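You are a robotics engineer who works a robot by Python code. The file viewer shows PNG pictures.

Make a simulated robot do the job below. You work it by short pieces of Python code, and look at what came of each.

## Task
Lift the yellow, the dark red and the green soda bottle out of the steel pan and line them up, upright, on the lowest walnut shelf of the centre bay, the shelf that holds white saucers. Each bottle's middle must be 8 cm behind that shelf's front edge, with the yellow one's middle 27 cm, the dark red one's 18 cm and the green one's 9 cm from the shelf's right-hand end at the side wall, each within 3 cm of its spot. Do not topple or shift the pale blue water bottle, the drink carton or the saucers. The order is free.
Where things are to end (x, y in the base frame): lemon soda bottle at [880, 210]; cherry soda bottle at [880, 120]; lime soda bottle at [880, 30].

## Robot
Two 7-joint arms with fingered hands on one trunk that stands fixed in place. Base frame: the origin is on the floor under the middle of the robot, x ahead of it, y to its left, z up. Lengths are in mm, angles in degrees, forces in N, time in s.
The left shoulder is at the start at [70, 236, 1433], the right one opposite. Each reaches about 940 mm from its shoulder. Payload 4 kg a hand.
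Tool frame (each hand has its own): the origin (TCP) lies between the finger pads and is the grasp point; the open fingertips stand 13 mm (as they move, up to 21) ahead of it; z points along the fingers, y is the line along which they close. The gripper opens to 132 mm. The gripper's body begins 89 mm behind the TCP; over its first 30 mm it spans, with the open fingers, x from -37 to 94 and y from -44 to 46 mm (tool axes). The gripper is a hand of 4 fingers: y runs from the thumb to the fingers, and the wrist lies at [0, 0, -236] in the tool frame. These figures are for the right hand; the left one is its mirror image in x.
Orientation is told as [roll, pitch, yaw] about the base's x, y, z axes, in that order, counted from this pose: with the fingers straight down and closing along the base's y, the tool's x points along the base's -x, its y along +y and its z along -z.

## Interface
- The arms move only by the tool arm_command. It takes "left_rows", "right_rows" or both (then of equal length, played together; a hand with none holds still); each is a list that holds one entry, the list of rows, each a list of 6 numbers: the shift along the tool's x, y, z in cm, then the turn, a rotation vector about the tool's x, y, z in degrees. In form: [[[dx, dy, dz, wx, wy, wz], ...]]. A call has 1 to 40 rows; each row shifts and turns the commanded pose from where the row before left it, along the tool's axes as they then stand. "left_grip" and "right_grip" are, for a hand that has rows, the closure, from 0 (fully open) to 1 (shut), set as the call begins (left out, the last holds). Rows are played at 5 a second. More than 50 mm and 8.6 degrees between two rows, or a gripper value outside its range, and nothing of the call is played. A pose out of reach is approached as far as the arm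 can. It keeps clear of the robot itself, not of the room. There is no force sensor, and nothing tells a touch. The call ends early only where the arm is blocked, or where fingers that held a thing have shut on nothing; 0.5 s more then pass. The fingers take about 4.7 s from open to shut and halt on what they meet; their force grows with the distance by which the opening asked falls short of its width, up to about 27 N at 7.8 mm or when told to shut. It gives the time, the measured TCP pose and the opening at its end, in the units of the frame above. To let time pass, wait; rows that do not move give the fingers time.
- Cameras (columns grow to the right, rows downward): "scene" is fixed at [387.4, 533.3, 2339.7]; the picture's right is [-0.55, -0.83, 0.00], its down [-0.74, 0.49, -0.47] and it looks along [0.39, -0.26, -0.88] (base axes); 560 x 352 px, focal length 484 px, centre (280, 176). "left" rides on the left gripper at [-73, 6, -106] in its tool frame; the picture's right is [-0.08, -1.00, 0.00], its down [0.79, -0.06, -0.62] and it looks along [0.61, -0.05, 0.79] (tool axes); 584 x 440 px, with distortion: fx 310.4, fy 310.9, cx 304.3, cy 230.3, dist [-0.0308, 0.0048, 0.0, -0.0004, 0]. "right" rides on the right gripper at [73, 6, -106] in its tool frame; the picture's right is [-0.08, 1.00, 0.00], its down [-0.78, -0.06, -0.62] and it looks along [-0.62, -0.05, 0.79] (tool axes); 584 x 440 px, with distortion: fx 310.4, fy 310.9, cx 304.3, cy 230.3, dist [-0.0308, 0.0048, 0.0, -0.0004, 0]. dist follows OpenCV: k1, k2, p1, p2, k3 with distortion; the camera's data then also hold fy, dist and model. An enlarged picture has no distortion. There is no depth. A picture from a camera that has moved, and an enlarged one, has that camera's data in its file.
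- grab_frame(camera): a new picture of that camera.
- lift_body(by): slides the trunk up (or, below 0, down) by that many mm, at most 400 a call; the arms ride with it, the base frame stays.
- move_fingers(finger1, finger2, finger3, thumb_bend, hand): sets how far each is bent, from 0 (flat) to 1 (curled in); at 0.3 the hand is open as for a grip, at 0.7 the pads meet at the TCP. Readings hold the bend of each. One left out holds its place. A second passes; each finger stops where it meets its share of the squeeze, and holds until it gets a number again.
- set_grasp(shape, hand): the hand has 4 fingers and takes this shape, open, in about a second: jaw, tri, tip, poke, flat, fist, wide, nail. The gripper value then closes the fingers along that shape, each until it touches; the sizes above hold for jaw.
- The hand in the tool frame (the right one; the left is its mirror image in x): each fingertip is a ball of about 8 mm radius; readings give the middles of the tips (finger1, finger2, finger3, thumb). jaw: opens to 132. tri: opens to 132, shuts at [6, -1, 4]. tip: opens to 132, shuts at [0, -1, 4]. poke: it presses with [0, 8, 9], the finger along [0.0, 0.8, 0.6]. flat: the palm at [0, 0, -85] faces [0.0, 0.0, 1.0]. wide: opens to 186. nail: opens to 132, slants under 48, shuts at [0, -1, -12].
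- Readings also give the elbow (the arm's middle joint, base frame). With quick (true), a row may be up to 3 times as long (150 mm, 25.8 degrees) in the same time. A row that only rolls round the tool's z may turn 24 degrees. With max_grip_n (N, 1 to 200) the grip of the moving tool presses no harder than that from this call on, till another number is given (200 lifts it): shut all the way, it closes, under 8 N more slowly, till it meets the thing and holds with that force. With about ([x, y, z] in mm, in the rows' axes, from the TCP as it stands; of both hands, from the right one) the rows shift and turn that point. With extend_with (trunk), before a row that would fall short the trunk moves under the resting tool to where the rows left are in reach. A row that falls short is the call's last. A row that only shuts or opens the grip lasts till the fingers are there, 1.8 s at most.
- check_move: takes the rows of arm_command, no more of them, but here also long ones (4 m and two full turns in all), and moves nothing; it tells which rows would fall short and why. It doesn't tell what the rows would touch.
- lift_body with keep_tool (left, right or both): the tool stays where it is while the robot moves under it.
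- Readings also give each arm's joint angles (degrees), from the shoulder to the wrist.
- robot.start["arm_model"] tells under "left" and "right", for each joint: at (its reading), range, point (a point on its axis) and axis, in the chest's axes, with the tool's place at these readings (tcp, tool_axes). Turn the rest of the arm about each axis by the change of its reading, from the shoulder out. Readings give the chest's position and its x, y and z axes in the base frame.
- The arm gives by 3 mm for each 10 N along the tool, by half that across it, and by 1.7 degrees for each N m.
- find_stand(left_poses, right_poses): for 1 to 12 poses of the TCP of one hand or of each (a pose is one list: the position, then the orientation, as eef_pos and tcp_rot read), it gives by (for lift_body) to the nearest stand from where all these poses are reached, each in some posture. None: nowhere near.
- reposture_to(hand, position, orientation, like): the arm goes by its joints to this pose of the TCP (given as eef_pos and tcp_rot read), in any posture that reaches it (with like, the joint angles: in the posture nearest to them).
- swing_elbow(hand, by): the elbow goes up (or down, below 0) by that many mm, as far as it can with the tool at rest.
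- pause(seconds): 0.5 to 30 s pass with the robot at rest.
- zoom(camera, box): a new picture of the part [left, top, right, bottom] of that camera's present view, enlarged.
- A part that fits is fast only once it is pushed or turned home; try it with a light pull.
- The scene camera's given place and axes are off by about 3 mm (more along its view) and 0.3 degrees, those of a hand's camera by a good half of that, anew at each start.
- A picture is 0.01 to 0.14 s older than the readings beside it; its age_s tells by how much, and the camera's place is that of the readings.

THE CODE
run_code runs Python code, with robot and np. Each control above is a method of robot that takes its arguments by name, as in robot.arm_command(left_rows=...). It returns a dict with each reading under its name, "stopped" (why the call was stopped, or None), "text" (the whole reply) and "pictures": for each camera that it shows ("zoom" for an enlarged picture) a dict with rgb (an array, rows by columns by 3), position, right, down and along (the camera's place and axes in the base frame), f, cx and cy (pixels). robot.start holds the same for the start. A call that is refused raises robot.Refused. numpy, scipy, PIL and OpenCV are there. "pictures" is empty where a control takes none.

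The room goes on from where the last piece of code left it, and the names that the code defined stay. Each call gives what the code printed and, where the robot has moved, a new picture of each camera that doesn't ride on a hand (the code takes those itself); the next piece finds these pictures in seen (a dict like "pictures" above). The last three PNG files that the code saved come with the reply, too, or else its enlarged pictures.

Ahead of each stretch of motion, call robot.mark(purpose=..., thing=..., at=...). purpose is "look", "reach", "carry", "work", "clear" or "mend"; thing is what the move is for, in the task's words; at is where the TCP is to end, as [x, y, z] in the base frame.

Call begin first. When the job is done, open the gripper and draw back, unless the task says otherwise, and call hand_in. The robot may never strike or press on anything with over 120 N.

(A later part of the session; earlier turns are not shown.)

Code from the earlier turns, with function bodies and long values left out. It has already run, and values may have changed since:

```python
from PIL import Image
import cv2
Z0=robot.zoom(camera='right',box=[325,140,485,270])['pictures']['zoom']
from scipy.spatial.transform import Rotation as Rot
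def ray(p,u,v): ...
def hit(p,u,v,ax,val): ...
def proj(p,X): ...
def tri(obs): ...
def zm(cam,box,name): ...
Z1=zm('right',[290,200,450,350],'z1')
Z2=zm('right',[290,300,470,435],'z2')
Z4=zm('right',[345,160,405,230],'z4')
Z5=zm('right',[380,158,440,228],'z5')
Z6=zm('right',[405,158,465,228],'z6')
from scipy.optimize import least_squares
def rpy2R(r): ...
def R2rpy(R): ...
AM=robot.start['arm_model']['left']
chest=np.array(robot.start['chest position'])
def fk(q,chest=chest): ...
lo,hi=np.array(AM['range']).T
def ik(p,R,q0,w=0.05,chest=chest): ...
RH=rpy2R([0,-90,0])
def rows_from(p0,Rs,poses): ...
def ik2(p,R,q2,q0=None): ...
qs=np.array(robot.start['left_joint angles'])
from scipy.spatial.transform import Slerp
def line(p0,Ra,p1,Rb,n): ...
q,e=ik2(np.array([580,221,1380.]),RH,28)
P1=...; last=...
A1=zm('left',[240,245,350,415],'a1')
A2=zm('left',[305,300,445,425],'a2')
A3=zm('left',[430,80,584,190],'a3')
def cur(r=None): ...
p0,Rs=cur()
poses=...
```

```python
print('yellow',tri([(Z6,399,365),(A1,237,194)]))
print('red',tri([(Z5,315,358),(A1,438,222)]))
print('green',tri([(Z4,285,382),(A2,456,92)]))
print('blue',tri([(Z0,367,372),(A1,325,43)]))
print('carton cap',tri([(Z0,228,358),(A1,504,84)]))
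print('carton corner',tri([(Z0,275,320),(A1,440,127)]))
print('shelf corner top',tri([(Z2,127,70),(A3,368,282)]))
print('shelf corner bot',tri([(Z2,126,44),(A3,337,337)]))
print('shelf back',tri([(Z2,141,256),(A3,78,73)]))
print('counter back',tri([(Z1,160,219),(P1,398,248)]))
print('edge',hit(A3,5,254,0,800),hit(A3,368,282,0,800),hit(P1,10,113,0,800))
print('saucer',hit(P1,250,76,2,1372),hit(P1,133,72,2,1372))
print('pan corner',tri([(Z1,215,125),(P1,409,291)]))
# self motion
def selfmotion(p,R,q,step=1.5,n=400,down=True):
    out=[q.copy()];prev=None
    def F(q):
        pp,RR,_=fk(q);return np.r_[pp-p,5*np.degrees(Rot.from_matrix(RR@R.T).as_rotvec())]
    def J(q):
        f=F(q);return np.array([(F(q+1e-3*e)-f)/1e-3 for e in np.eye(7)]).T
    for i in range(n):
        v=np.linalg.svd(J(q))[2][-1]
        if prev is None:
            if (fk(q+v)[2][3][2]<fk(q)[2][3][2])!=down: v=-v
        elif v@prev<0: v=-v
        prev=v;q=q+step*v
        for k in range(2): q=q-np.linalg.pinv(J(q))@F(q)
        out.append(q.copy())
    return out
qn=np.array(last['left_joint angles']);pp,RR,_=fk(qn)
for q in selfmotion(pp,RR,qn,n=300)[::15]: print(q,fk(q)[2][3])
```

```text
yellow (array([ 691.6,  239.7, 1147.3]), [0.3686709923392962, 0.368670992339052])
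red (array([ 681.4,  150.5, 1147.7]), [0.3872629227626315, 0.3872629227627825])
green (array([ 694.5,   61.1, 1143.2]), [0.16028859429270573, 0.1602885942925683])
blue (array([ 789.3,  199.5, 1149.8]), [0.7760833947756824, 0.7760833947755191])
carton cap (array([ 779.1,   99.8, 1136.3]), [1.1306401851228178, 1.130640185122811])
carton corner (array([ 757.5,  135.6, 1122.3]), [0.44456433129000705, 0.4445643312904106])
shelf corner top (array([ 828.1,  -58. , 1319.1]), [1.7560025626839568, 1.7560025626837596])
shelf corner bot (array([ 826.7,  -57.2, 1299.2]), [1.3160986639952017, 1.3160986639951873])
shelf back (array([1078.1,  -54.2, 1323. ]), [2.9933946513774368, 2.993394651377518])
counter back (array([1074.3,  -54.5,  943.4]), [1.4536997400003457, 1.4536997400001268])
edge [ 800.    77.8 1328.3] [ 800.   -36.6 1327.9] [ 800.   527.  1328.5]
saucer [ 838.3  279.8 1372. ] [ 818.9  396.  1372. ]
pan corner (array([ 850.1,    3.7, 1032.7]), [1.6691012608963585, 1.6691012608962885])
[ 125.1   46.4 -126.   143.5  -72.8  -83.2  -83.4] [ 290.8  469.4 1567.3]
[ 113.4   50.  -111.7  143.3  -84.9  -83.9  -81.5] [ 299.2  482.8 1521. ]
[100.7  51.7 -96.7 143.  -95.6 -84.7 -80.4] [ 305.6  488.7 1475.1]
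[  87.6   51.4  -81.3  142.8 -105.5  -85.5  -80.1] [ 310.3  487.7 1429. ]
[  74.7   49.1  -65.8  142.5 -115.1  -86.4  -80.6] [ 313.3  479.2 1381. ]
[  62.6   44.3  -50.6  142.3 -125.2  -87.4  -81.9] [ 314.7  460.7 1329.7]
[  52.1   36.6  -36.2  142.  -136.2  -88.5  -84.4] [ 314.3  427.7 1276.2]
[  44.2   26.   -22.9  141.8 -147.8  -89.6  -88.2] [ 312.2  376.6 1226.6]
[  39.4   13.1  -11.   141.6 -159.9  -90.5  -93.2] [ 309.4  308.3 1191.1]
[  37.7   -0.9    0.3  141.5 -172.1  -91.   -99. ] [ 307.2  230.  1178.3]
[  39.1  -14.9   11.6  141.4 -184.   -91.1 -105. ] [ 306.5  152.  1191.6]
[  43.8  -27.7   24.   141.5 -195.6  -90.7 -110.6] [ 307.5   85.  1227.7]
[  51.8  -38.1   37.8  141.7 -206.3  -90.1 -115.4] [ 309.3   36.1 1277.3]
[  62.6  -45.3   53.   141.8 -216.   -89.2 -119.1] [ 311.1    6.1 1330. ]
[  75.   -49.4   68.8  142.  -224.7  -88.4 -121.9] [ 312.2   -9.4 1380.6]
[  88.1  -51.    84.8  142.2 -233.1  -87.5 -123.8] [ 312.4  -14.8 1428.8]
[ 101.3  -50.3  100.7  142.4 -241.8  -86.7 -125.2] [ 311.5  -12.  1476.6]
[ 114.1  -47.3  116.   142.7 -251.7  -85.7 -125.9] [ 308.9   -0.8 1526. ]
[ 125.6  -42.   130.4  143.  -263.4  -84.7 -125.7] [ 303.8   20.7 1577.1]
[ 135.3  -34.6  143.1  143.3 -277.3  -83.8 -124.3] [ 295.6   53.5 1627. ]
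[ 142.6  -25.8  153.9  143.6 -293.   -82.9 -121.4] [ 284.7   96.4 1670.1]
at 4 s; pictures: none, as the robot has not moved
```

```python
def overlay(p,items,name,scale=2,lines=()):
    im=cv2.resize(p['rgb'],None,fx=scale,fy=scale,interpolation=cv2.INTER_CUBIC).copy()
    im=(255*(im/255.)**0.75).astype(np.uint8)
    th=np.linspace(0,2*np.pi,60)
    for (x,y,z,r) in items:
        uv=(proj(p,np.c_[x+r*np.cos(th),y+r*np.sin(th),z+0*th])+0.0)*scale
        cv2.polylines(im,[np.round(uv*16).astype(np.int32)],True,(255,0,255),1,cv2.LINE_AA,4)
    for a,b in lines:
        uv=proj(p,np.linspace(a,b,20))*scale
        cv2.polylines(im,[np.round(uv*16).astype(np.int32)],False,(0,255,255),1,cv2.LINE_AA,4)
    Image.fromarray(im).save(name+'.png')
def sil(p,u,v,c):
    o,d=ray(p,u,v);t=((np.array(c[:2])-o[:2])@d[:2])/(d[:2]@d[:2]);X=o+t*d
    return round(float(np.linalg.norm(X[:2]-c[:2])),1),round(float(X[2]),1)
Y=np.array([691.6,239.7,1147.3])
for u,v in [(205,200),(268,200),(206,222),(267,222),(176,285),(295,285),(175,320),(295,320),(178,380),(288,390)]: print((u,v),sil(A1,u,v,Y))
prof=[(0,15),(-16,15),(-65,31),(-85,31),(-140,31),(-202,29)]
it=[(691.6,239.7,1147.3+dz,r) for dz,r in prof]+[(681.4,150.5,1147.7+dz,r) for dz,r in prof]+[(694.5,61.1,1143.2+dz,r) for dz,r in prof]+[(789.3,199.5,1149.8+dz,r) for dz,r in prof]
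overlay(A1,it,'o1');overlay(Z0,it,'o2');overlay(A2,it,'o3')
for p in ([580,235,1300],[590,240,1200],[600,240,1125]):
    q,e=ik(np.array(p,float),RH,qn);print(p,e)
    for q in selfmotion(np.array(p,float),RH,q,n=240)[::20]: print(q,fk(q)[2][3])
```

```text
(205, 200) (14.2, 1143.6)
(268, 200) (13.9, 1143.4)
(206, 222) (13.9, 1126.7)
(267, 222) (14.1, 1126.6)
(176, 285) (29.0, 1078.3)
(295, 285) (30.2, 1077.6)
(175, 320) (30.6, 1045.4)
(295, 320) (32.2, 1044.5)
(178, 380) (31.0, 978.9)
(288, 390) (32.9, 964.5)
[580, 235, 1300] 0.05009937225105796
[ 115.2   40.  -136.3  137.7  -74.6  -97.4  -71.6] [ 332.3  442.1 1532.9]
[ 100.9   47.1 -117.9  137.   -91.7  -99.7  -69.4] [ 324.6  470.8 1468.2]
[  84.3   50.4  -97.8  136.3 -105.8 -102.   -68.8] [ 313.5  483.1 1405.4]
[  67.    49.9  -76.9  135.6 -118.4 -104.4  -69.5] [ 299.8  481.6 1344.1]
[  50.4   45.4  -56.   135.  -130.9 -106.9  -71.5] [ 283.2  464.7 1280.4]
[  36.4   35.9  -36.2  134.4 -144.8 -109.6  -75.3] [ 263.7  424.3 1213.9]
[  27.    21.3  -18.6  133.8 -160.4 -111.9  -81.2] [ 245.4  352.5 1156. ]
[  23.3    3.5   -3.   133.6 -176.7 -113.1  -88.6] [ 235.9  255.3 1127.6]
[  24.9  -14.7   12.2  133.7 -193.1 -112.6  -96.3] [ 240.1  153.4 1140.5]
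[  32.1  -30.9   29.   134.1 -209.  -110.6 -103. ] [ 255.7   70.  1189.3]
[  44.5  -42.5   48.1  134.7 -223.6 -108.  -107.6] [ 275.4   18.  1254.7]
[  60.4  -48.8   68.7  135.4 -236.5 -105.4 -110.3] [ 293.3   -6.8 1319.9]
[  77.6  -50.7   89.7  136.  -248.8 -103.  -111.5] [ 308.   -13.7 1381.5]
[590, 240, 1200] 0.06257071577888008
[ 102.1   30.7 -144.8  124.8  -70.6 -107.6  -63.1] [ 375.8  397.3 1473.8]
[  90.6   39.1 -128.3  123.   -89.9 -112.4  -58.8] [ 354.8  435.5 1417.7]
[  76.    44.6 -108.9  121.3 -105.6 -117.7  -57.5] [ 327.4  458.3 1359.4]
[  59.8   46.4  -88.   119.9 -118.5 -123.   -58.6] [ 297.2  465.2 1303.2]
[  43.7   44.1  -66.7  118.6 -130.4 -128.3  -61.4] [ 265.1  456.6 1247.9]
[  29.3   37.4  -45.9  117.3 -142.8 -133.6  -66.3] [ 231.1  428.3 1192. ]
[  18.7   25.7  -26.5  116.1 -156.6 -138.6  -73.6] [ 199.   373.2 1140.4]
[  13.1   10.2   -9.2  115.4 -171.6 -141.7  -83.2] [ 178.3  292.2 1107. ]
[  12.8   -6.6    7.2  115.4 -187.  -141.9  -93.7] [ 177.3  199.5 1103.8]
[  17.7  -22.4   24.2  116.1 -202.1 -138.9 -103.4] [ 196.6  115.1 1131.8]
[  27.7  -34.7   43.2  117.2 -216.2 -134.  -111.1] [ 228.7   55.1 1180.9]
[  41.6  -42.3   63.7  118.5 -229.  -128.5 -116.2] [ 263.6   22.4 1237. ]
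[  57.6  -45.2   84.9  119.8 -241.2 -123.1 -119.2] [ 296.6   10.9 1293.3]
[600, 240, 1125] 0.08815649855455489
[  91.    24.4 -147.   111.6  -71.7 -110.7  -55.3] [ 393.3  363.6 1413.5]
[  81.1   32.4 -131.3  108.7  -91.6 -117.6  -49.2] [ 368.8  401.5 1366.4]
[  68.2   38.3 -112.3  106.  -107.5 -126.   -47.7] [ 335.   428.1 1315.2]
[  53.6   40.8  -91.4  103.7 -120.2 -134.4  -49.4] [ 297.6  438.6 1265.1]
[  38.9   39.2  -70.   101.7 -131.7 -142.6  -53.5] [ 259.   432.3 1216.8]
[  25.8   33.4  -48.9   99.7 -143.4 -150.6  -60. ] [ 220.7  406.7 1170. ]
[  16.1   23.2  -29.1   97.9 -156.4 -157.8  -69.2] [ 186.8  358.4 1129. ]
[  10.9   10.   -11.    96.8 -170.6 -162.4  -81. ] [ 165.5  289.6 1102.6]
[  10.3   -4.6    6.2   96.6 -185.5 -163.   -94. ] [ 162.9  211.2 1098.3]
[  14.2  -18.4   23.8   97.6 -200.  -159.3 -106.3] [ 179.8  137.8 1117.4]
[  22.6  -29.7   43.    99.2 -213.5 -152.6 -116.3] [ 211.5   82.1 1154.3]
[  34.9  -36.9   63.7  101.2 -225.6 -144.5 -123.5] [ 249.8   49.4 1200. ]
[  49.2  -39.7   85.   103.2 -237.2 -136.2 -128.2] [ 289.1   37.5 1248.5]
at 4 s; pictures: o1.png, o2.png, o3.png
```

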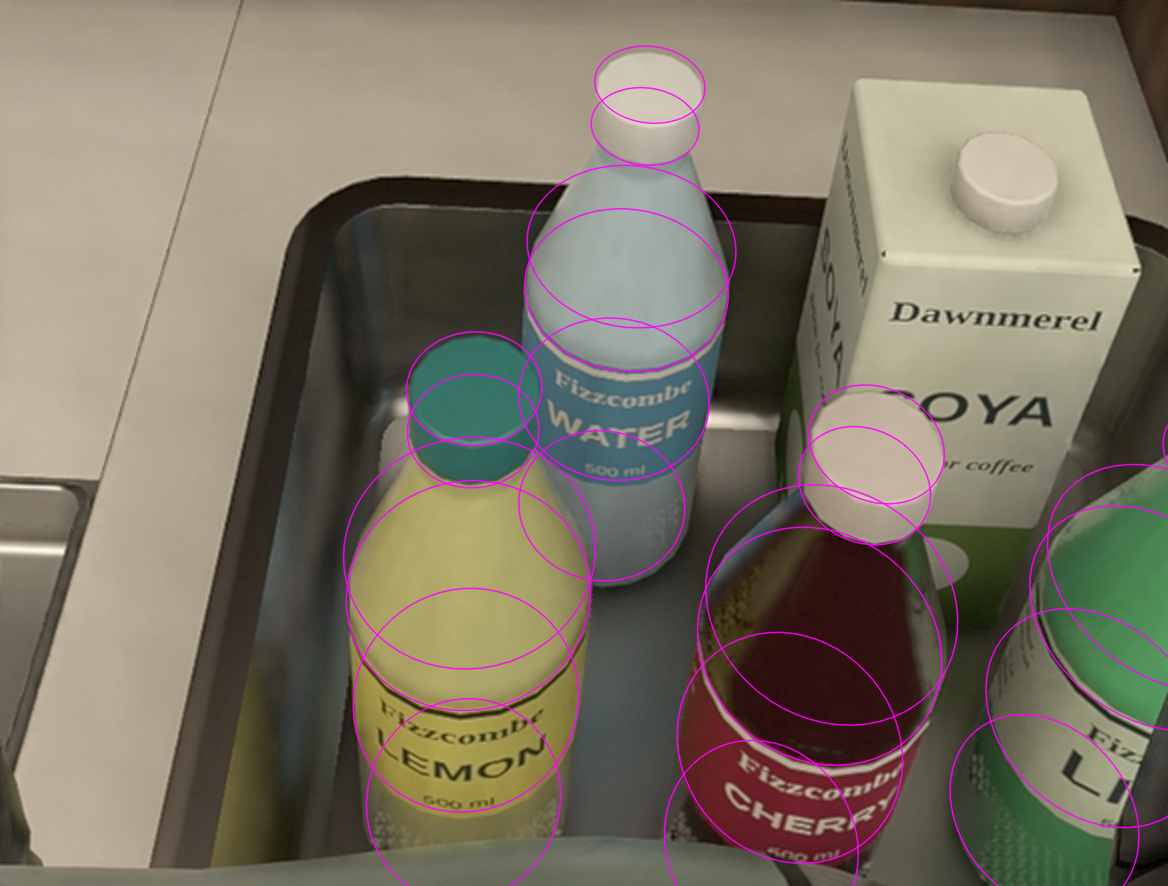

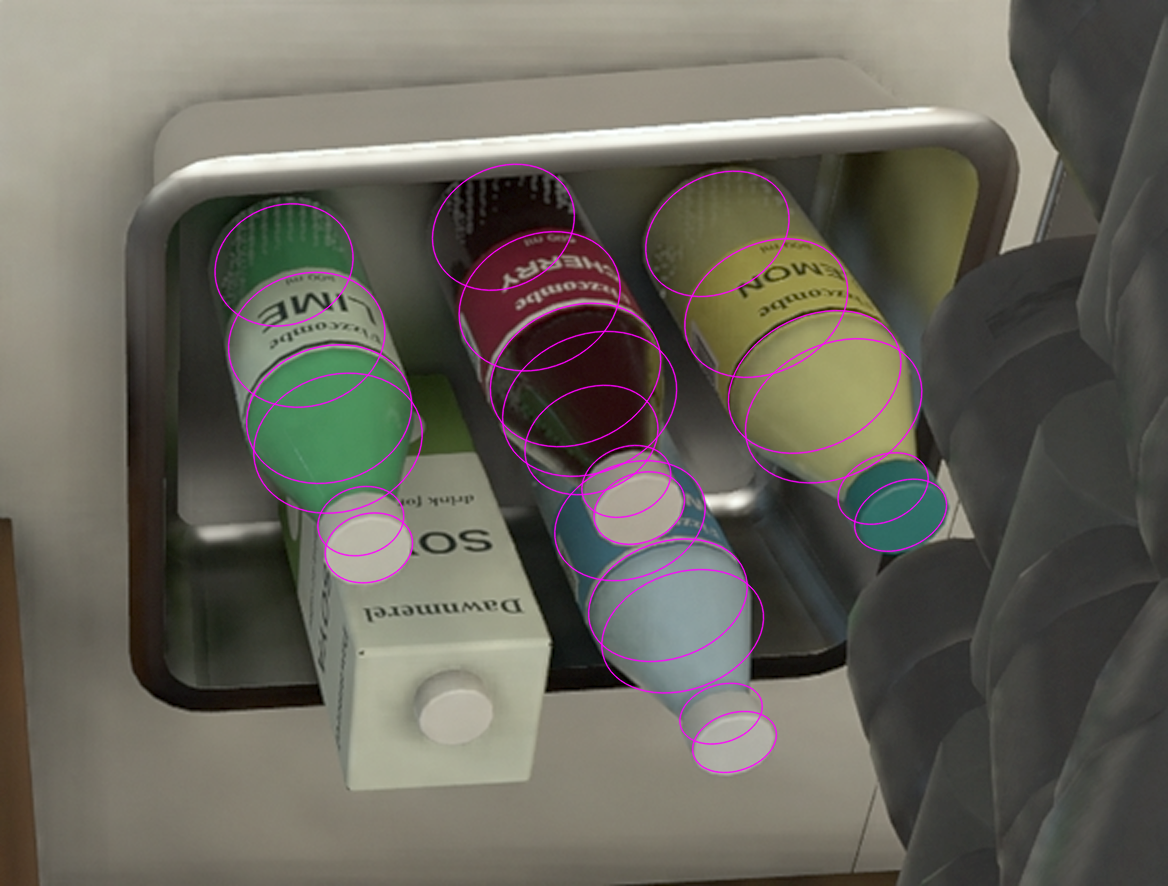

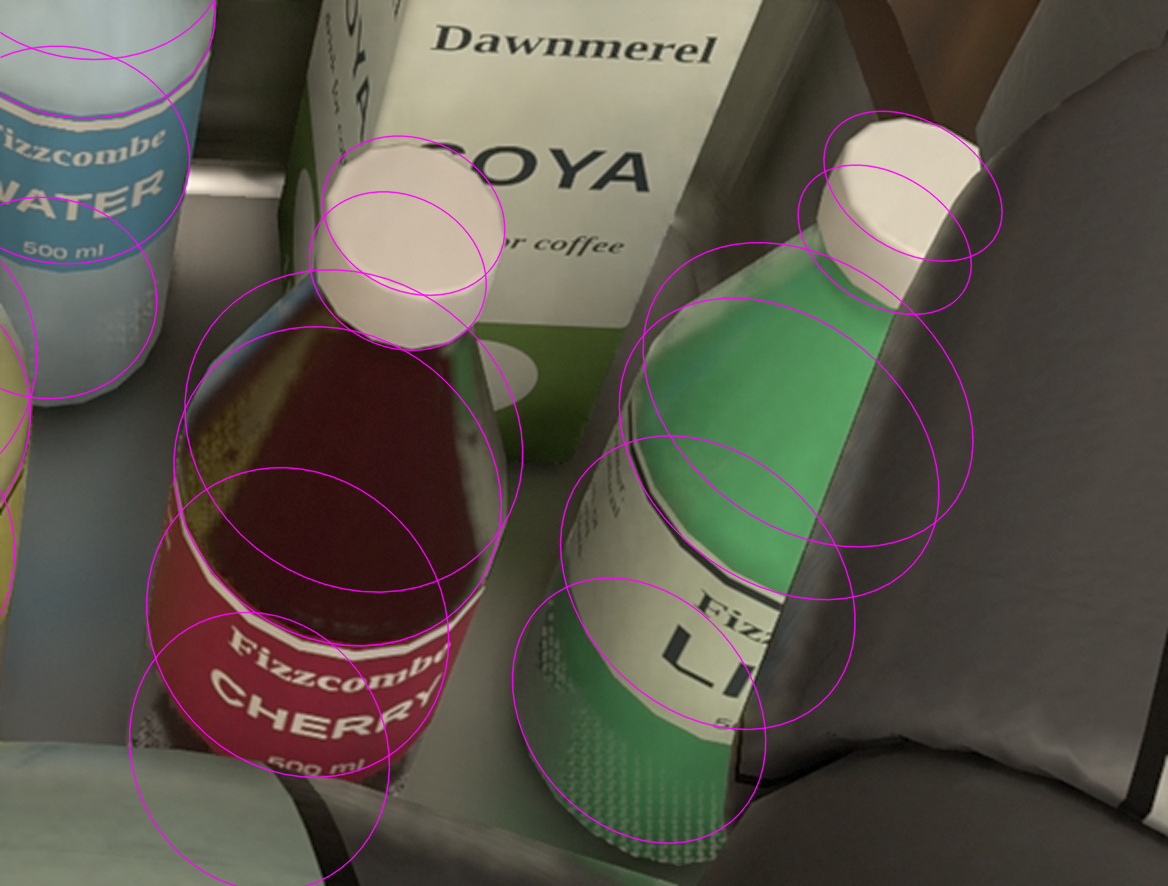

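```python
for p,q2 in (([580,238,1260],28),([570,238,1230],28),([570,238,1230],40),([570,238,1230],12),([540,238,1200],25)):
  q,e=ik2(np.array(p,float),RH,q2)
  print(p,q,e)
  for s in np.linspace(0,1,9):
    pp,RR,pts=fk(qn+(q-qn)*s);print(round(s,2),pp,RR[:,2]*10,RR[:,1]*10,pts[3])
print('earlier move if joint-linear')
for s in np.linspace(0,1,9):
    pp,RR,pts=fk(qs+(qn-qs)*s);print(round(s,2),pp,RR[:,2]*10)
```

```text
[580, 238, 1260] [ -8.   28.  -18.5 135.4  27.1 -34.8  99.1] 7.870402902952902e-13
0.0 [ 577.3  221.2 1381.7] [10. -0.  0.] [ 0. 10.  0.] [ 290.8  469.4 1567.3]
0.12 [ 561.4  131.2 1306.3] [ 9.7 -1.5 -2. ] [-0.2  7.4 -6.7] [ 328.9  456.3 1508.2]
0.25 [ 526.1   40.  1261. ] [ 8.8 -3.4 -3.5] [-3.3  1.1 -9.4] [ 349.1  443.8 1438.2]
0.38 [ 490.3  -37.2 1255.3] [ 7.6 -5.2 -3.8] [-6.4 -5.2 -5.7] [ 348.7  432.2 1362.9]
0.5 [ 475.3  -82.9 1282.5] [ 6.9 -6.6 -3. ] [-6.3 -7.5  2.1] [ 326.3  421.6 1288.6]
0.62 [ 493.3  -81.3 1319.8] [ 7.1 -6.9 -1.5] [-2.5 -4.5  8.6] [ 282.7  412.2 1221.5]
0.75 [ 536.9  -23.9 1337.9] [ 8.1 -5.9 -0.2] [1.7 1.9 9.7] [ 220.2  403.8 1167.8]
0.88 [ 578.2   87.2 1316.8] [ 9.4 -3.5  0.3] [2.7 7.8 5.7] [ 142.9  396.4 1132.9]
1.0 [ 580.  238. 1260.] [10.  0.  0.] [ 0. 10. -0.] [  56.5  389.7 1121. ]
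[570, 238, 1230] [-12.1  28.  -19.2 133.7  28.2 -28.9  99.1] 1.5874329338880685e-11
0.0 [ 577.3  221.2 1381.7] [10. -0.  0.] [ 0. 10.  0.] [ 290.8  469.4 1567.3]
0.12 [ 560.7  131.4 1298.7] [ 9.6 -1.5 -2.2] [-0.4  7.4 -6.7] [ 329.6  456.3 1505.8]
0.25 [ 522.6   38.3 1247.3] [ 8.6 -3.4 -3.8] [-3.7  1.1 -9.2] [ 349.2  443.8 1433. ]
0.38 [ 483.6  -41.9 1238.5] [ 7.3 -5.4 -4.2] [-6.8 -5.1 -5.3] [ 346.6  432.2 1355.2]
0.5 [ 467.1  -90.3 1264.9] [ 6.5 -6.9 -3.3] [-6.4 -7.3  2.5] [ 320.8  421.6 1279.2]
0.62 [ 486.4  -89.8 1301.5] [ 6.7 -7.2 -1.6] [-2.3 -4.2  8.8] [ 272.8  412.1 1211.9]
0.75 [ 532.2  -31.1 1316.7] [ 7.9 -6.2 -0.2] [2.  2.2 9.6] [ 205.4  403.6 1159.9]
0.88 [ 573.2   83.4 1290.7] [ 9.3 -3.6  0.3] [2.9 7.9 5.4] [ 123.6  396.1 1128.7]
1.0 [ 570.  238. 1230.] [10.  0.  0.] [ 0. 10. -0.] [  33.7  389.4 1122.6]
[570, 238, 1230] [ -5.6  40.  -31.5 133.3  41.7 -30.5 102.9] 1.3780525383353668e-12
0.0 [ 577.3  221.2 1381.7] [10. -0.  0.] [ 0. 10.  0.] [ 290.8  469.4 1567.3]
0.12 [ 563.2  144.5 1297.2] [ 9.7 -1.2 -2.2] [-0.7  7.2 -6.9] [ 323.   463.5 1506.7]
0.25 [ 532.1   63.5 1243.3] [ 8.8 -2.9 -3.8] [-3.9  0.5 -9.2] [ 337.6  458.4 1438.8]
0.38 [ 501.8   -6.9 1227.7] [ 7.7 -4.7 -4.3] [-6.4 -5.9 -5. ] [ 333.3  454.1 1368.5]
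0.5 [ 490.7  -49.5 1243.2] [ 7.1 -6.1 -3.6] [-5.4 -7.9  2.8] [ 309.8  450.8 1301.2]
0.62 [ 507.2  -49.2 1269.5] [ 7.3 -6.5 -2.2] [-1.3 -4.5  8.8] [ 268.5  448.3 1242. ]
0.75 [ 542.7    2.1 1282.8] [ 8.3 -5.5 -0.9] [2.4 2.1 9.5] [ 212.   446.8 1195.5]
0.88 [ 573.3  102.2 1268.3] [ 9.5 -3.3 -0.1] [2.8 7.9 5.5] [ 144.1  446.1 1165.8]
1.0 [ 570.  238. 1230.] [10.  0.  0.] [ 0. 10. -0.] [  69.7  446.2 1155.6]
[570, 238, 1230] [-15.9  12.   -7.2 134.   11.5 -27.8  94.2] 1.1166199536824919e-12
0.0 [ 577.3  221.2 1381.7] [10. -0.  0.] [ 0. 10.  0.] [ 290.8  469.4 1567.3]
0.12 [ 557.8  115.7 1302.6] [ 9.6 -1.8 -2.2] [ 0.   7.7 -6.4] [ 337.3  446.5 1506.7]
0.25 [ 511.     8.5 1255.8] [ 8.4 -4.  -3.7] [-3.2  1.9 -9.3] [ 363.1  423.6 1430. ]
0.38 [ 460.2  -82.3 1256.7] [ 6.8 -6.1 -3.9] [-7.  -4.  -5.9] [ 363.3  401.3 1345. ]
0.5 [ 436.5 -135.5 1298.6] [ 5.8 -7.7 -2.8] [-7.5 -6.3  1.9] [ 335.7  379.7 1260.5]
0.62 [ 459.2 -132.7 1350. ] [ 5.9 -8.  -0.8] [-3.7 -3.6  8.6] [ 281.3  359.3 1185.7]
0.75 [ 519.1  -64.3 1368.1] [ 7.3 -6.8  0.7] [1.2 2.4 9.6] [ 203.8  340.  1129.1]
0.88 [ 574.4   65.7 1324.8] [ 9.1 -3.9  1. ] [2.8 7.9 5.5] [ 109.4  321.6 1097.9]
1.0 [ 570.  238. 1230.] [10.  0.  0.] [ 0. 10. -0.] [   6.8  303.8 1097.3]
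[540, 238, 1200] [-20.6  25.  -17.  134.3  26.6 -21.6  97.3] 1.0051605422128323e-12
0.0 [ 577.3  221.2 1381.7] [10. -0.  0.] [ 0. 10.  0.] [ 290.8  469.4 1567.3]
0.12 [ 556.4  127.1 1287.6] [ 9.5 -1.6 -2.5] [-0.5  7.5 -6.6] [ 332.2  454.5 1501.5]
0.25 [ 509.    28.  1229.2] [ 8.2 -3.7 -4.3] [-4.1  1.3 -9. ] [ 351.7  440.1 1422.9]
0.38 [ 459.8  -58.2 1219.8] [ 6.7 -5.9 -4.6] [-7.4 -4.6 -4.9] [ 345.6  426.5 1339.1]
0.5 [ 437.9 -110.4 1250.8] [ 5.7 -7.5 -3.4] [-6.8 -6.6  3.1] [ 312.8  414.  1258.6]
0.62 [ 458.6 -109.6 1291.5] [ 6.  -7.9 -1.5] [-2.3 -3.5  9.1] [ 255.   402.5 1189.9]
0.75 [ 509.5  -46.2 1304.5] [ 7.5 -6.6  0.1] [2.2 2.7 9.4] [ 176.6  392.1 1140.9]
0.88 [ 551.7   75.9 1269.4] [ 9.2 -3.8  0.5] [3.1 8.1 5.1] [  84.1  382.6 1117.7]
1.0 [ 540.  238. 1200.] [10.  0.  0.] [ 0. 10. -0.] [ -13.8  373.9 1124.5]
earlier move if joint-linear
0.0 [ 458.1  234.7 1515.3] [  0.1  -0.  -10. ]
0.12 [ 490.8  285.9 1459.6] [ 0.8  2.2 -9.7]
0.25 [ 525.4  322.1 1415.9] [ 2.   3.8 -9. ]
0.38 [ 560.   339.3 1382.4] [ 3.7  4.7 -8.1]
0.5 [ 590.4  336.7 1358.7] [ 5.5  4.7 -6.9]
0.62 [ 611.2  316.9 1345.4] [ 7.3  4.  -5.5]
0.75 [ 617.5  285.6 1344.3] [ 8.8  2.7 -3.9]
0.88 [ 606.4  250.9 1356.5] [ 9.7  1.3 -2.1]
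1.0 [ 577.3  221.2 1381.7] [10. -0.  0.]
at 4 s; pictures: none, as the robot has not moved
```

```python
def Rh(yaw=0,pitch=0): return rpy2R([0,-90+pitch,yaw])
def follow(q,poses):
    em=0
    for p,R in poses:
        q,e=ik(p,R,q,w=0.05);em=max(em,e)
    return q,em
pp,RR,_=fk(qn)
for p in ([600,245,1260],[600,250,1190]):
  for yaw,pitch in ((0,15),(0,30),(-15,0),(-15,15),(-25,0),(-25,15),(-35,0),(-20,25)):
    R=Rh(yaw,pitch)
    q,em=follow(qn,line(pp,RR,(pp*0.5+np.array(p)*0.5),R,5)+line((pp*0.5+np.array(p)*0.5),R,p,R,3))
    sm=selfmotion(np.array(p,float),R,q,step=3,n=130)
    res='end'
    for qq in sm[1:]:
        if (qq<lo-0.5).any() or (qq>hi+0.5).any(): res='limit';break
        if fk(qq)[2][3][2]<1150: res='OK';break
    print(p,yaw,pitch,q,round(em,1),res,qq,fk(qq)[2][3],'j5min',round(min(s[4] for s in sm[:60]),1))
```

```text
[600, 245, 1260] 0 15 [ 118.5   60.1 -147.   135.8   18.6  -65.8 -172. ] 6.8 limit [ 116.3   58.9 -150.3  135.6   33.5  -65.4 -183.6] [ 254.2  524.9 1494.9] j5min 14.9
[600, 245, 1260] 0 30 [ 137.1   46.6 -147.   134.1  -36.   -47.6 -112.9] 1.6 limit [  47.4   51.8  -33.5  131.8  -84.7  -58.5 -133.3] [ 255.7  497.7 1298.7] j5min -93.6
[600, 245, 1260] -15 0 [ 109.5   30.4 -147.   129.8  -84.  -110.6  -49.3] 43.9 limit [ 113.3   24.6 -159.4  125.1  -98.5 -115.8  -22.6] [ 375.3  369.9 1533.9] j5min -171.2
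[600, 245, 1260] -15 15 [ 118.2   24.8 -147.   137.6  -84.   -90.6  -49.2] 68.8 limit [ 124.1  -42.6 -190.7  144.8  -22.5  -81.2  -33.3] [ 301.4    4.3 1553.9] j5min -135.4
[600, 245, 1260] -25 0 [ 108.1   29.5 -147.   130.3  -84.  -115.   -49. ] 81.8 limit [ 113.9   23.5 -167.3  120.3 -101.4 -128.8  -12.1] [ 375.4  367.4 1536.7] j5min -174.7
[600, 245, 1260] -25 15 [ 116.7   25.  -147.   139.1  -84.   -96.   -51.3] 103.4 limit [ 120.3  -14.7 -180.8  139.3  -61.4  -90.6  -21.9] [ 375.2  147.7 1576.8] j5min -164.6
[600, 245, 1260] -35 0 [ 109.1   27.4 -147.   132.2  -84.  -115.   -48.6] 121.2 limit [ 115.4   22.8 -173.4  116.5  -98.2 -136.7   -9.2] [ 373.1  366.9 1543.9] j5min -175.3
[600, 245, 1260] -20 25 [ 121.5   20.9 -147.   141.9  -84.   -83.   -49. ] 107.4 limit [  46.4  -92.1 -191.6  252.9 -257.1   19.8  153.4] [  43.7 -112.  1415.6] j5min -498.2
[600, 250, 1190] 0 15 [ 109.7   55.4 -147.   129.9   23.9  -65.3 -172. ] 30.6 limit [ 105.7   42.3 -164.3  128.3   73.8  -64.4 -200.3] [ 330.6  462.7 1476. ] j5min 23.9
[600, 250, 1190] 0 30 [ 122.7   51.6 -147.   130.9  -19.4  -56.1 -131.7] 1.1 limit [  24.2   55.8  -29.4  130.3  -41.1  -62.9 -173.1] [ 180.1  514.  1255.1] j5min -42.6
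[600, 250, 1190] -15 0 [  98.9   28.6 -147.   121.1  -84.  -115.   -47.2] 44.5 limit [ 101.5   24.7 -158.4  116.   -94.6 -121.1  -25.4] [ 389.1  370.2 1469.8] j5min -167.7
[600, 250, 1190] -15 15 [ 106.3   25.5 -147.   130.1  -84.   -98.2  -50.1] 67.7 limit [ 113.3    5.  -172.5  126.2  -90.4 -104.1  -11.6] [ 399.7  261.6 1542.6] j5min -170.9
[600, 250, 1190] -25 0 [  99.8   26.9 -147.   123.2  -84.  -115.   -47.6] 86.1 limit [ 102.7   21.8 -167.5  111.6  -95.6 -130.6  -15.1] [ 393.3  357.9 1476.1] j5min -169.8
[600, 250, 1190] -25 15 [ 104.8   25.6 -147.   131.4  -84.  -103.3  -52.3] 103.6 limit [ 113.7    4.3 -177.2  125.   -82.7 -112.5  -16.8] [ 399.1  259.7 1545. ] j5min -171.6
[600, 250, 1190] -35 0 [ 100.9   25.1 -147.   125.5  -84.  -115.   -48. ] 127.8 limit [ 104.    20.5 -174.1  108.3  -93.4 -136.5  -10.7] [ 393.8  354.  1482.9] j5min -170.5
[600, 250, 1190] -20 25 [ 110.4   22.2 -147.   135.4  -84.   -89.1  -51.5] 101.9 limit [-114.3 -135.9 -517.7  198.8  -48.3   -1.6  168.4] [ 316.7    2.4 1354.4] j5min -2142.2
at 4 s; pictures: none, as the robot has not moved
```

```python
B={'yellow':np.array([691.6,239.7,1147.3]),'red':np.array([681.4,150.5,1147.7]),'green':np.array([691.5,61.,1147.])}
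GY={'yellow':210,'red':120,'green':30}
p0,Rs=cur()
for d in (100,150,200,250):
  for yaw,pitch in ((0,0),(-15,0),(0,10),(-15,10)):
    R=Rh(yaw,pitch);a=R[:,2];out=[]
    for b in ('yellow','green'):
        g=B[b]+[0,0,-25+d];pl=np.array([900,GY[b],1497+d]);up=np.array([g[0]+40,g[1],1525+d])
        poses=line(p0,Rs,g-90*a,R,5)+line(g-90*a,R,g,R,3)+line(g,R,up,R,10)+line(up,R,pl+[0,0,20],R,5)+[(pl,R)]
        t=robot.check_move(left_rows=[rows_from(p0,Rs,poses)])['text'].split('\n')[0]
        out.append(t.replace('left hand would fall short','').replace('(1 is at the shoulder)','')[:150].split('; another')[0])
    print(d,yaw,pitch,out)
```

```text
100 0 0 [': row 7, 8, 10, 11, 12, 13, 14, 15, 16, 17, 18, 19, 20, 21, 22, 23 (row 7: joint 3, 5 at its end ; short by 18.0 mm and 0.0 degrees', 'every row is in reach']
100 -15 0 [': row 2, 3, 4, 5, 6, 7, 8, 9, 10, 11, 12, 13, 14, 15, 16, 17, 18, 19, 20, 21, 22, 23 (row 2: joint 3, 5 at its end ; short by 11.0 mm and 2.0 degrees;', ': row 7, 8, 10, 11, 12, 13, 14, 15, 16, 17, 18, 19, 20, 21, 22, 23 (row 7: joint 3, 5 at its end ; short by 21.0 mm and 0.0 degrees']
100 0 10 [': row 5, 6, 7, 8, 9, 10, 11, 12, 13 (row 5: joint 3, 5 at its end ; short by 10.0 mm and 1.0 degrees', 'every row is in reach']
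100 -15 10 [': row 2, 3, 4, 5, 6, 7, 8, 9, 10, 11, 12, 13, 14, 15 (row 2: joint 3, 5 at its end ; short by 27.0 mm and 4.0 degrees', ': row 5, 6, 7, 8, 9, 10, 11, 12 (row 5: joint 3, 5 at its end ; short by 31.0 mm and 3.0 degrees']
150 0 0 [': row 7, 8, 9, 10, 11, 12, 13, 14, 15, 16, 17, 18, 19, 20, 21, 22, 23 (row 7: joint 3, 5 at its end ; short by 22.0 mm and 0.0 degrees', 'every row is in reach']
150 -15 0 [': row 2, 3, 4, 5, 6, 7, 8, 9, 10, 11, 12, 13, 14, 15, 16, 17, 18, 19, 20, 21, 22, 23 (row 2: joint 3, 5 at its end ; short by 12.0 mm and 2.0 degrees;', ': row 7, 8, 9, 10, 11, 12, 13, 14, 15, 16, 17, 18, 19, 20, 21, 22, 23 (row 7: joint 3, 5 at its end ; short by 23.0 mm and 0.0 degrees']
150 0 10 [': row 4, 5, 6, 7, 8, 9, 10, 11 (row 4: joint 3, 5 at its end ; short by 10.0 mm and 1.0 degrees', 'every row is in reach']
150 -15 10 [': row 2, 3, 4, 5, 6, 7, 8, 9, 10, 11, 12, 13 (row 2: joint 3, 4, 5 at its end ; short by 20.0 mm and 4.0 degrees', ': row 4, 5, 6, 7, 8 (row 4: joint 3 at its end ; short by 18.0 mm and 2.0 degrees']
200 0 0 [': row 6, 7, 8, 9, 10, 11, 12, 13, 14, 15, 16 (row 6: joint 3, 5 at its end ; short by 6.0 mm and 0.0 degrees', 'every row is in reach']
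200 -15 0 [': row 2, 3, 4, 5, 6, 7, 8, 9, 10, 11, 12, 13, 14, 15, 16, 17, 18, 19, 20, 21, 22, 23 (row 2: joint 3, 5 at its end ; short by 12.0 mm and 3.0 degrees;', ': row 6, 7, 8, 9, 10, 11, 12, 13, 14, 15 (row 6: joint 3, 5 at its end ; short by 7.0 mm and 0.0 degrees']
200 0 10 [': row 3, 4, 5, 6, 7, 8 (row 3: joint 3, 5 at its end ; short by 8.0 mm and 2.0 degrees', ': row 23 (row 23: joint 7 at its end ; short by 28.0 mm and 0.0 degrees']
200 -15 10 [': row 1, 2, 3, 4, 5, 6, 7, 8, 9, 10, 11, 12 (row 1: joint 4 at its end ; short by 9.0 mm and 3.0 degrees', ': row 4 (row 4: joint 3 at its end ; short by 27.0 mm and 4.0 degrees']
250 0 0 [': row 6, 7, 8, 9, 10, 11, 12, 13, 14 (row 6: joint 3, 5 at its end ; short by 27.0 mm and 0.0 degrees', ': row 23 (row 23: joint 7 at its end ; short by 20.0 mm and 0.0 degrees']
250 -15 0 [': row 1, 2, 3, 4, 5, 6, 7, 8, 9, 10, 11, 12, 13, 14, 15, 16, 17, 18, 19, 20, 21, 22, 23 (row 1: joint 4 at its end ; short by 7.0 mm and 2.0 degrees; ', ': row 6, 7, 8, 9, 10, 11 (row 6: joint 3 at its end ; short by 31.0 mm and 0.0 degrees']
250 0 10 [': row 2, 3, 4, 5, 6, 7 (row 2: joint 4 at its end ; short by 4.0 mm and 2.0 degrees', ': row 14, 22, 23 (row 14: joint 5, 7 at its end ; short by 21.0 mm and 0.0 degrees; no clear posture reaches the last pose from here; with extend_with']
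250 -15 10 [': row 1, 2, 3, 4, 5, 6, 7, 8, 9, 10, 11 (row 1: joint 4 at its end ; short by 7.0 mm and 3.0 degrees', ': row 23 (row 23: joint 3 at its end ; short by 28.0 mm and 0.0 degrees; no clear posture reaches the last pose from here; with extend_with the robot ']
at 4 s; pictures: scene
```

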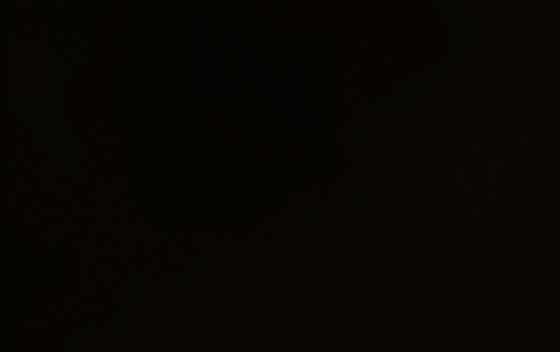

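```python
def fkfast(q):
    R=np.eye(3);t=np.zeros(3);el=None
    for i in range(7):
        th=np.radians(q[i]-AT[i]);K=KS[i]
        if i==3: el=R@PT[i]+t
        Ri=np.eye(3)+np.sin(th)*K+(1-np.cos(th))*K2[i]
        t=R@(PT[i]-Ri@PT[i])+t;R=R@Ri
    return R@TC+t+chest,R@TA,el+chest
AT=np.array(AM['at']);PT=np.array(AM['point']);TC=np.array(AM['tcp']);TA=np.array(AM['tool_axes']).T
KS=[np.cross(np.eye(3),np.array(a)/np.linalg.norm(a)) for a in AM['axis']];K2=[K@K for K in KS]
print(fkfast(qn)[0],fk(qn)[0])
def best(p,R,q0=np.array([110,30,-120,110,-30,-55,-120.])):
    def f(q):
        pp,RR,_=fkfast(q);E=RR@R.T
        m=np.minimum(q-lo,hi-q)
        return np.r_[pp-p,150*(E-np.eye(3)).ravel(),3*np.exp(-m/20)]
    s=least_squares(f,q0,max_nfev=60);q=s.x
    return q,np.linalg.norm(s.fun[:12]),np.minimum(q-lo,hi-q).min()
import time;t0=time.time()
for d in (0,100,180):
    print('d',d)
    for name,p,yaws in (('Yg',[692,240,1115],(10,25,40)),('Gg',[692,61,1115],(0,15,30)),('Yup',[730,240,1515],(10,25)),('Ypl',[900,210,1490],(0,15)),('Gpl',[900,30,1490],(-10,0,10))):
        for yaw in yaws:
            q,e,m=best(np.array(p)+[0,0,d],Rh(yaw,0));print(name,yaw,q,round(e,1),round(m,1))
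print(time.time()-t0)
```

```text
[ 577.3  221.2 1381.7] [ 577.3  221.2 1381.7]
d 0
Yg 10 [  91.9   12.1 -149.    93.   -66.4  -90.8  -55. ] 0.4 -2.0
Yg 25 [  80.8   24.4 -123.6   90.8  -45.9  -98.8  -96.7] 0.0 16.2
Yg 40 [  72.2   23.4 -112.2   83.9  -21.1 -106.5 -127. ] 0.0 8.5
Gg 0 [  90.7   -1.  -142.9   89.   -51.4  -88.3  -75.7] 0.2 4.1
Gg 15 [  78.3    6.7 -121.3   83.   -39.8  -98.  -106.4] 0.0 17.0
Gg 30 [  70.2    3.5 -111.4   72.7  -23.3 -105.8 -128.5] 0.0 9.2
Yup 10 [ 115.7   48.1  -98.9  111.8  -49.1  -63.3 -131.3] 0.0 32.2
Yup 25 [ 139.3   14.4 -134.8  101.8  -77.   -46.3  -71.2] 0.1 7.0
Ypl 0 [ 115.1   30.7 -121.4   75.1   -8.8  -36.3 -147.9] 0.0 24.1
Ypl 15 [ 112.1   22.5 -114.2   69.   -27.5  -51.  -138.8] 0.0 32.8
Gpl -10 [ 112.5   14.2 -118.3   67.   -10.3  -34.6 -144.2] 0.0 27.8
Gpl 0 [ 110.8    8.8 -113.7   62.8  -22.1  -44.  -139.9] 0.0 31.8
Gpl 10 [ 107.5    2.  -107.4   53.7  -32.   -52.  -138.8] 0.0 25.0
d 100
Yg 10 [ 105.6   20.  -143.8  107.3  -65.5  -88.2  -64.6] 0.3 3.2
Yg 25 [  87.8   34.2 -115.6  104.8  -38.2  -99.2 -116. ] 0.0 15.8
Yg 40 [  77.9   30.3 -104.7   96.7  -18.6 -109.8 -140.1] 0.1 5.2
Gg 0 [ 100.6    9.3 -132.   102.6  -50.4  -87.7  -88.3] 0.1 15.0
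Gg 15 [  84.2   15.5 -111.6   97.   -31.6 -100.1 -125.6] 0.0 14.9
Gg 30 [  76.2    9.8 -103.1   86.4  -20.1 -110.4 -141.7] 0.1 4.6
Yup 10 [ 130.1   43.  -101.9  104.   -58.6  -50.5 -124.4] 0.0 25.4
Yup 25 [ 145.5   18.4 -128.1   95.2  -73.6  -39.9  -88. ] 0.1 10.4
Ypl 0 [ 122.1   28.2 -117.5   68.8  -19.2  -28.6 -145.4] 0.0 26.6
Ypl 15 [ 119.1   19.3 -111.2   61.4  -35.5  -42.6 -138.9] 0.0 33.1
Gpl -10 [ 119.3   11.8 -114.4   60.   -19.3  -26.1 -142.2] 0.0 29.8
Gpl 0 [ 117.7    5.9 -110.1   54.7  -29.9  -35.2 -139.7] 0.0 28.9
Gpl 10 [ 114.3   -1.9 -103.8   43.7  -37.7  -43.3 -141.5] 0.0 21.1
d 180
Yg 10 [ 118.1   25.  -142.6  115.7  -57.8  -82.   -76.8] 0.4 4.4
Yg 25 [  88.8   40.9 -103.9  111.9  -35.3  -98.1 -131.1] 0.0 16.9
Yg 40 [  78.5   34.1  -92.7  103.   -23.4 -111.5 -148.1] 0.1 3.5
Gg 0 [ 105.7   18.8 -122.6  110.3  -43.6  -84.7 -105.8] 0.0 24.4
Gg 15 [  84.7   20.6  -99.2  103.6  -33.3 -100.7 -136.6] 0.0 14.3
Gg 30 [  78.4   12.8  -93.2   92.8  -23.7 -112.7 -149.1] 0.1 2.3
Yup 10 [ 137.2   38.9 -101.5   94.7  -60.4  -41.4 -127.4] 0.0 23.6
Yup 25 [ 148.1   19.2 -122.5   85.9  -72.1  -35.  -101.1] 0.0 11.9
Ypl 0 [ 126.9   23.5 -116.1   58.9  -25.3  -20.  -144.7] 0.0 27.3
Ypl 15 [ 124.2   13.8 -111.3   49.7  -39.3  -33.1 -140.6] 0.0 31.4
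Gpl -10 [ 123.8    7.  -113.1   48.6  -24.6  -16.5 -142. ] 0.0 30.0
Gpl 0 [ 122.4    0.3 -109.4   41.4  -33.8  -24.9 -141.6] 0.0 23.3
Gpl 10 [ 117.9   -9.5  -99.8   25.1  -38.   -34.1 -151. ] 0.2 13.5
0.5979721546173096
at 4 s; pictures: none, as the robot has not moved
```

```python
def ik3(p,R,q3,q0=None):
    q0=np.array([5,30,q3,130,30,-35,95.]) if q0 is None else q0
    def f(q):
        pp,RR,_=fkfast(q);return np.r_[pp-p,150*(RR@R.T-np.eye(3)).ravel(),0.5*(q[2]-q3)]
    s=least_squares(f,q0);return s.x,np.linalg.norm(s.fun[:12])
def dev(qa,qb):
    P=np.array([fkfast(qa+(qb-qa)*s)[0] for s in np.linspace(0,1,21)])
    a,b=P[0],P[-1];t=np.clip((P-a)@(b-a)/((b-a)@(b-a)),0,1)
    return np.linalg.norm(P-(a+t[:,None]*(b-a)),axis=1).max(),min(a[2],b[2])-P[:,2].min(),P[:,0].max()
res=[]
for x in (540,600,660):
 for y in (0,60,150,240):
  for z in (1220,1300):
   for yaw in (0,-15,-30):
    for q3 in (-20,-40,-60,-80):
        q,e=ik3(np.array([x,y,z],float),Rh(yaw,0),q3)
        m=np.minimum(q-lo,hi-q).min()
        if e<1 and m>2: res.append((*dev(qn,q),x,y,z,yaw,q))
res.sort(key=lambda r:r[0])
for r in res[:25]: print(np.array(r[:7]),r[7])
print()
for yy in (60,150,240):
  for r in [r for r in res if r[4]==yy][:5]: print(np.array(r[:7]),r[7])
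```

```text
[  73.6   22.4  660.   660.     0.  1220.   -30. ] [ 47.4  38.4 -80.  109.1  29.7 -27.8 137.9]
[  76.1   31.6  600.   600.     0.  1220.   -30. ] [ 40.8  40.7 -80.  119.1  36.6 -30.3 127.9]
[  80.7   26.9  660.   660.    60.  1220.   -30. ] [ 47.8  47.6 -80.  111.7  27.9 -23.1 143.1]
[  83.2   62.8  600.   600.     0.  1300.   -30. ] [ 51.6  43.3 -80.  126.5  30.9 -41.6 134.9]
[  83.3   67.9  600.   600.    60.  1300.   -30. ] [ 52.6  54.8 -80.  129.4  26.9 -35.5 142.9]
[  83.6   35.9  600.   600.    60.  1220.   -30. ] [ 41.3  51.  -80.  121.9  34.2 -25.5 134.6]
[  86.2   54.6  660.   660.     0.  1300.   -30. ] [ 57.7  41.5 -80.  116.1  22.5 -37.1 146. ]
[  86.9   74.1  577.3  540.     0.  1300.   -30. ] [ 43.1  42.6 -80.  135.9  42.5 -43.7 118.2]
[  89.3   59.8  660.   660.    60.  1300.   -30. ] [ 58.3  51.3 -80.  118.7  20.1 -31.4 151.3]
[  89.8   43.   577.3  540.     0.  1220.   -30. ] [ 32.5  41.4 -80.  128.   44.1 -30.5 115.5]
[  90.1   33.5  660.   660.     0.  1300.   -15. ] [ 51.6  28.6 -80.  114.5  50.7 -51.  117.2]
[  92.    78.9  577.3  540.    60.  1300.   -30. ] [ 44.7  56.6 -80.  139.2  36.4 -37.8 130.1]
[  94.8   37.7  660.   660.    60.  1300.   -15. ] [ 52.7  40.2 -80.  119.5  43.7 -48.9 127.4]
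[  95.1   46.9  577.3  540.    60.  1220.   -30. ] [ 33.2  53.2 -80.  131.   41.3 -25.8 124. ]
[  98.5   64.8  600.   600.    60.  1300.   -30. ] [ 36.3  50.9 -60.  129.6  17.4 -34.5 138.5]
[  99.1   51.   660.   660.     0.  1300.   -30. ] [ 41.8  36.6 -60.  116.4  13.1 -35.4 136.9]
[  99.6   61.   600.   600.     0.  1300.   -30. ] [ 34.9  38.2 -60.  126.8  20.1 -39.9 127.9]
[ 100.6    0.3  660.   660.     0.  1220.   -15. ] [ 42.4  27.  -80.  107.4  52.1 -39.4 116.8]
[ 100.6   35.   660.   660.   150.  1220.   -30. ] [ 48.1  60.  -80.  112.3  26.1 -13.8 150.7]
[ 101.5   78.7  600.   600.   150.  1300.   -30. ] [ 53.4  70.5 -80.  130.   23.4 -23.3 153. ]
[ 101.7   55.5  660.   660.    60.  1300.   -30. ] [ 42.6  47.3 -60.  118.9  11.  -30.3 144.9]
[ 102.1   44.9  600.   600.   150.  1220.   -30. ] [ 41.8  65.3 -80.  122.5  31.8 -15.7 144.6]
[ 102.9   69.7  660.   660.   150.  1300.   -30. ] [ 58.7  64.6 -80.  119.3  17.9 -20.3 158.3]
[ 105.8   76.3  577.3  540.    60.  1300.   -30. ] [ 28.   52.8 -60.  139.4  25.8 -37.2 127.8]
[ 107.3    4.5  660.   660.    60.  1220.   -15. ] [ 43.   37.4 -80.  112.1  48.1 -37.7 123.9]

[  80.7   26.9  660.   660.    60.  1220.   -30. ] [ 47.8  47.6 -80.  111.7  27.9 -23.1 143.1]
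[  83.3   67.9  600.   600.    60.  1300.   -30. ] [ 52.6  54.8 -80.  129.4  26.9 -35.5 142.9]
[  83.6   35.9  600.   600.    60.  1220.   -30. ] [ 41.3  51.  -80.  121.9  34.2 -25.5 134.6]
[  89.3   59.8  660.   660.    60.  1300.   -30. ] [ 58.3  51.3 -80.  118.7  20.1 -31.4 151.3]
[  92.    78.9  577.3  540.    60.  1300.   -30. ] [ 44.7  56.6 -80.  139.2  36.4 -37.8 130.1]
[ 100.6   35.   660.   660.   150.  1220.   -30. ] [ 48.1  60.  -80.  112.3  26.1 -13.8 150.7]
[ 101.5   78.7  600.   600.   150.  1300.   -30. ] [ 53.4  70.5 -80.  130.   23.4 -23.3 153. ]
[ 102.1   44.9  600.   600.   150.  1220.   -30. ] [ 41.8  65.3 -80.  122.5  31.8 -15.7 144.6]
[ 102.9   69.7  660.   660.   150.  1300.   -30. ] [ 58.7  64.6 -80.  119.3  17.9 -20.3 158.3]
[ 107.5   48.1  660.   660.   150.  1300.   -15. ] [ 54.4  56.8 -80.  123.3  33.6 -41.7 142.9]
[ 131.8   44.   660.   660.   240.  1220.   -30. ] [ 48.   69.9 -80.  109.   25.8  -2.7 157.9]
[ 132.4   61.5  660.   660.   240.  1300.   -15. ] [ 55.4  70.8 -80.  122.6  27.2 -30.7 155. ]
[ 132.8   80.8  660.   660.   240.  1300.   -30. ] [ 58.5  75.3 -80.  115.9  17.4  -7.6 164.2]
[ 133.1   55.4  601.8  600.   240.  1220.   -30. ] [ 41.6  76.6 -80.  119.   31.4  -3.9 153.7]
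[ 133.4   91.7  600.7  600.   240.  1300.   -30. ] [ 53.1  83.  -80.  126.4  22.6  -9.2 160.9]
at 4 s; pictures: none, as the robot has not moved
```

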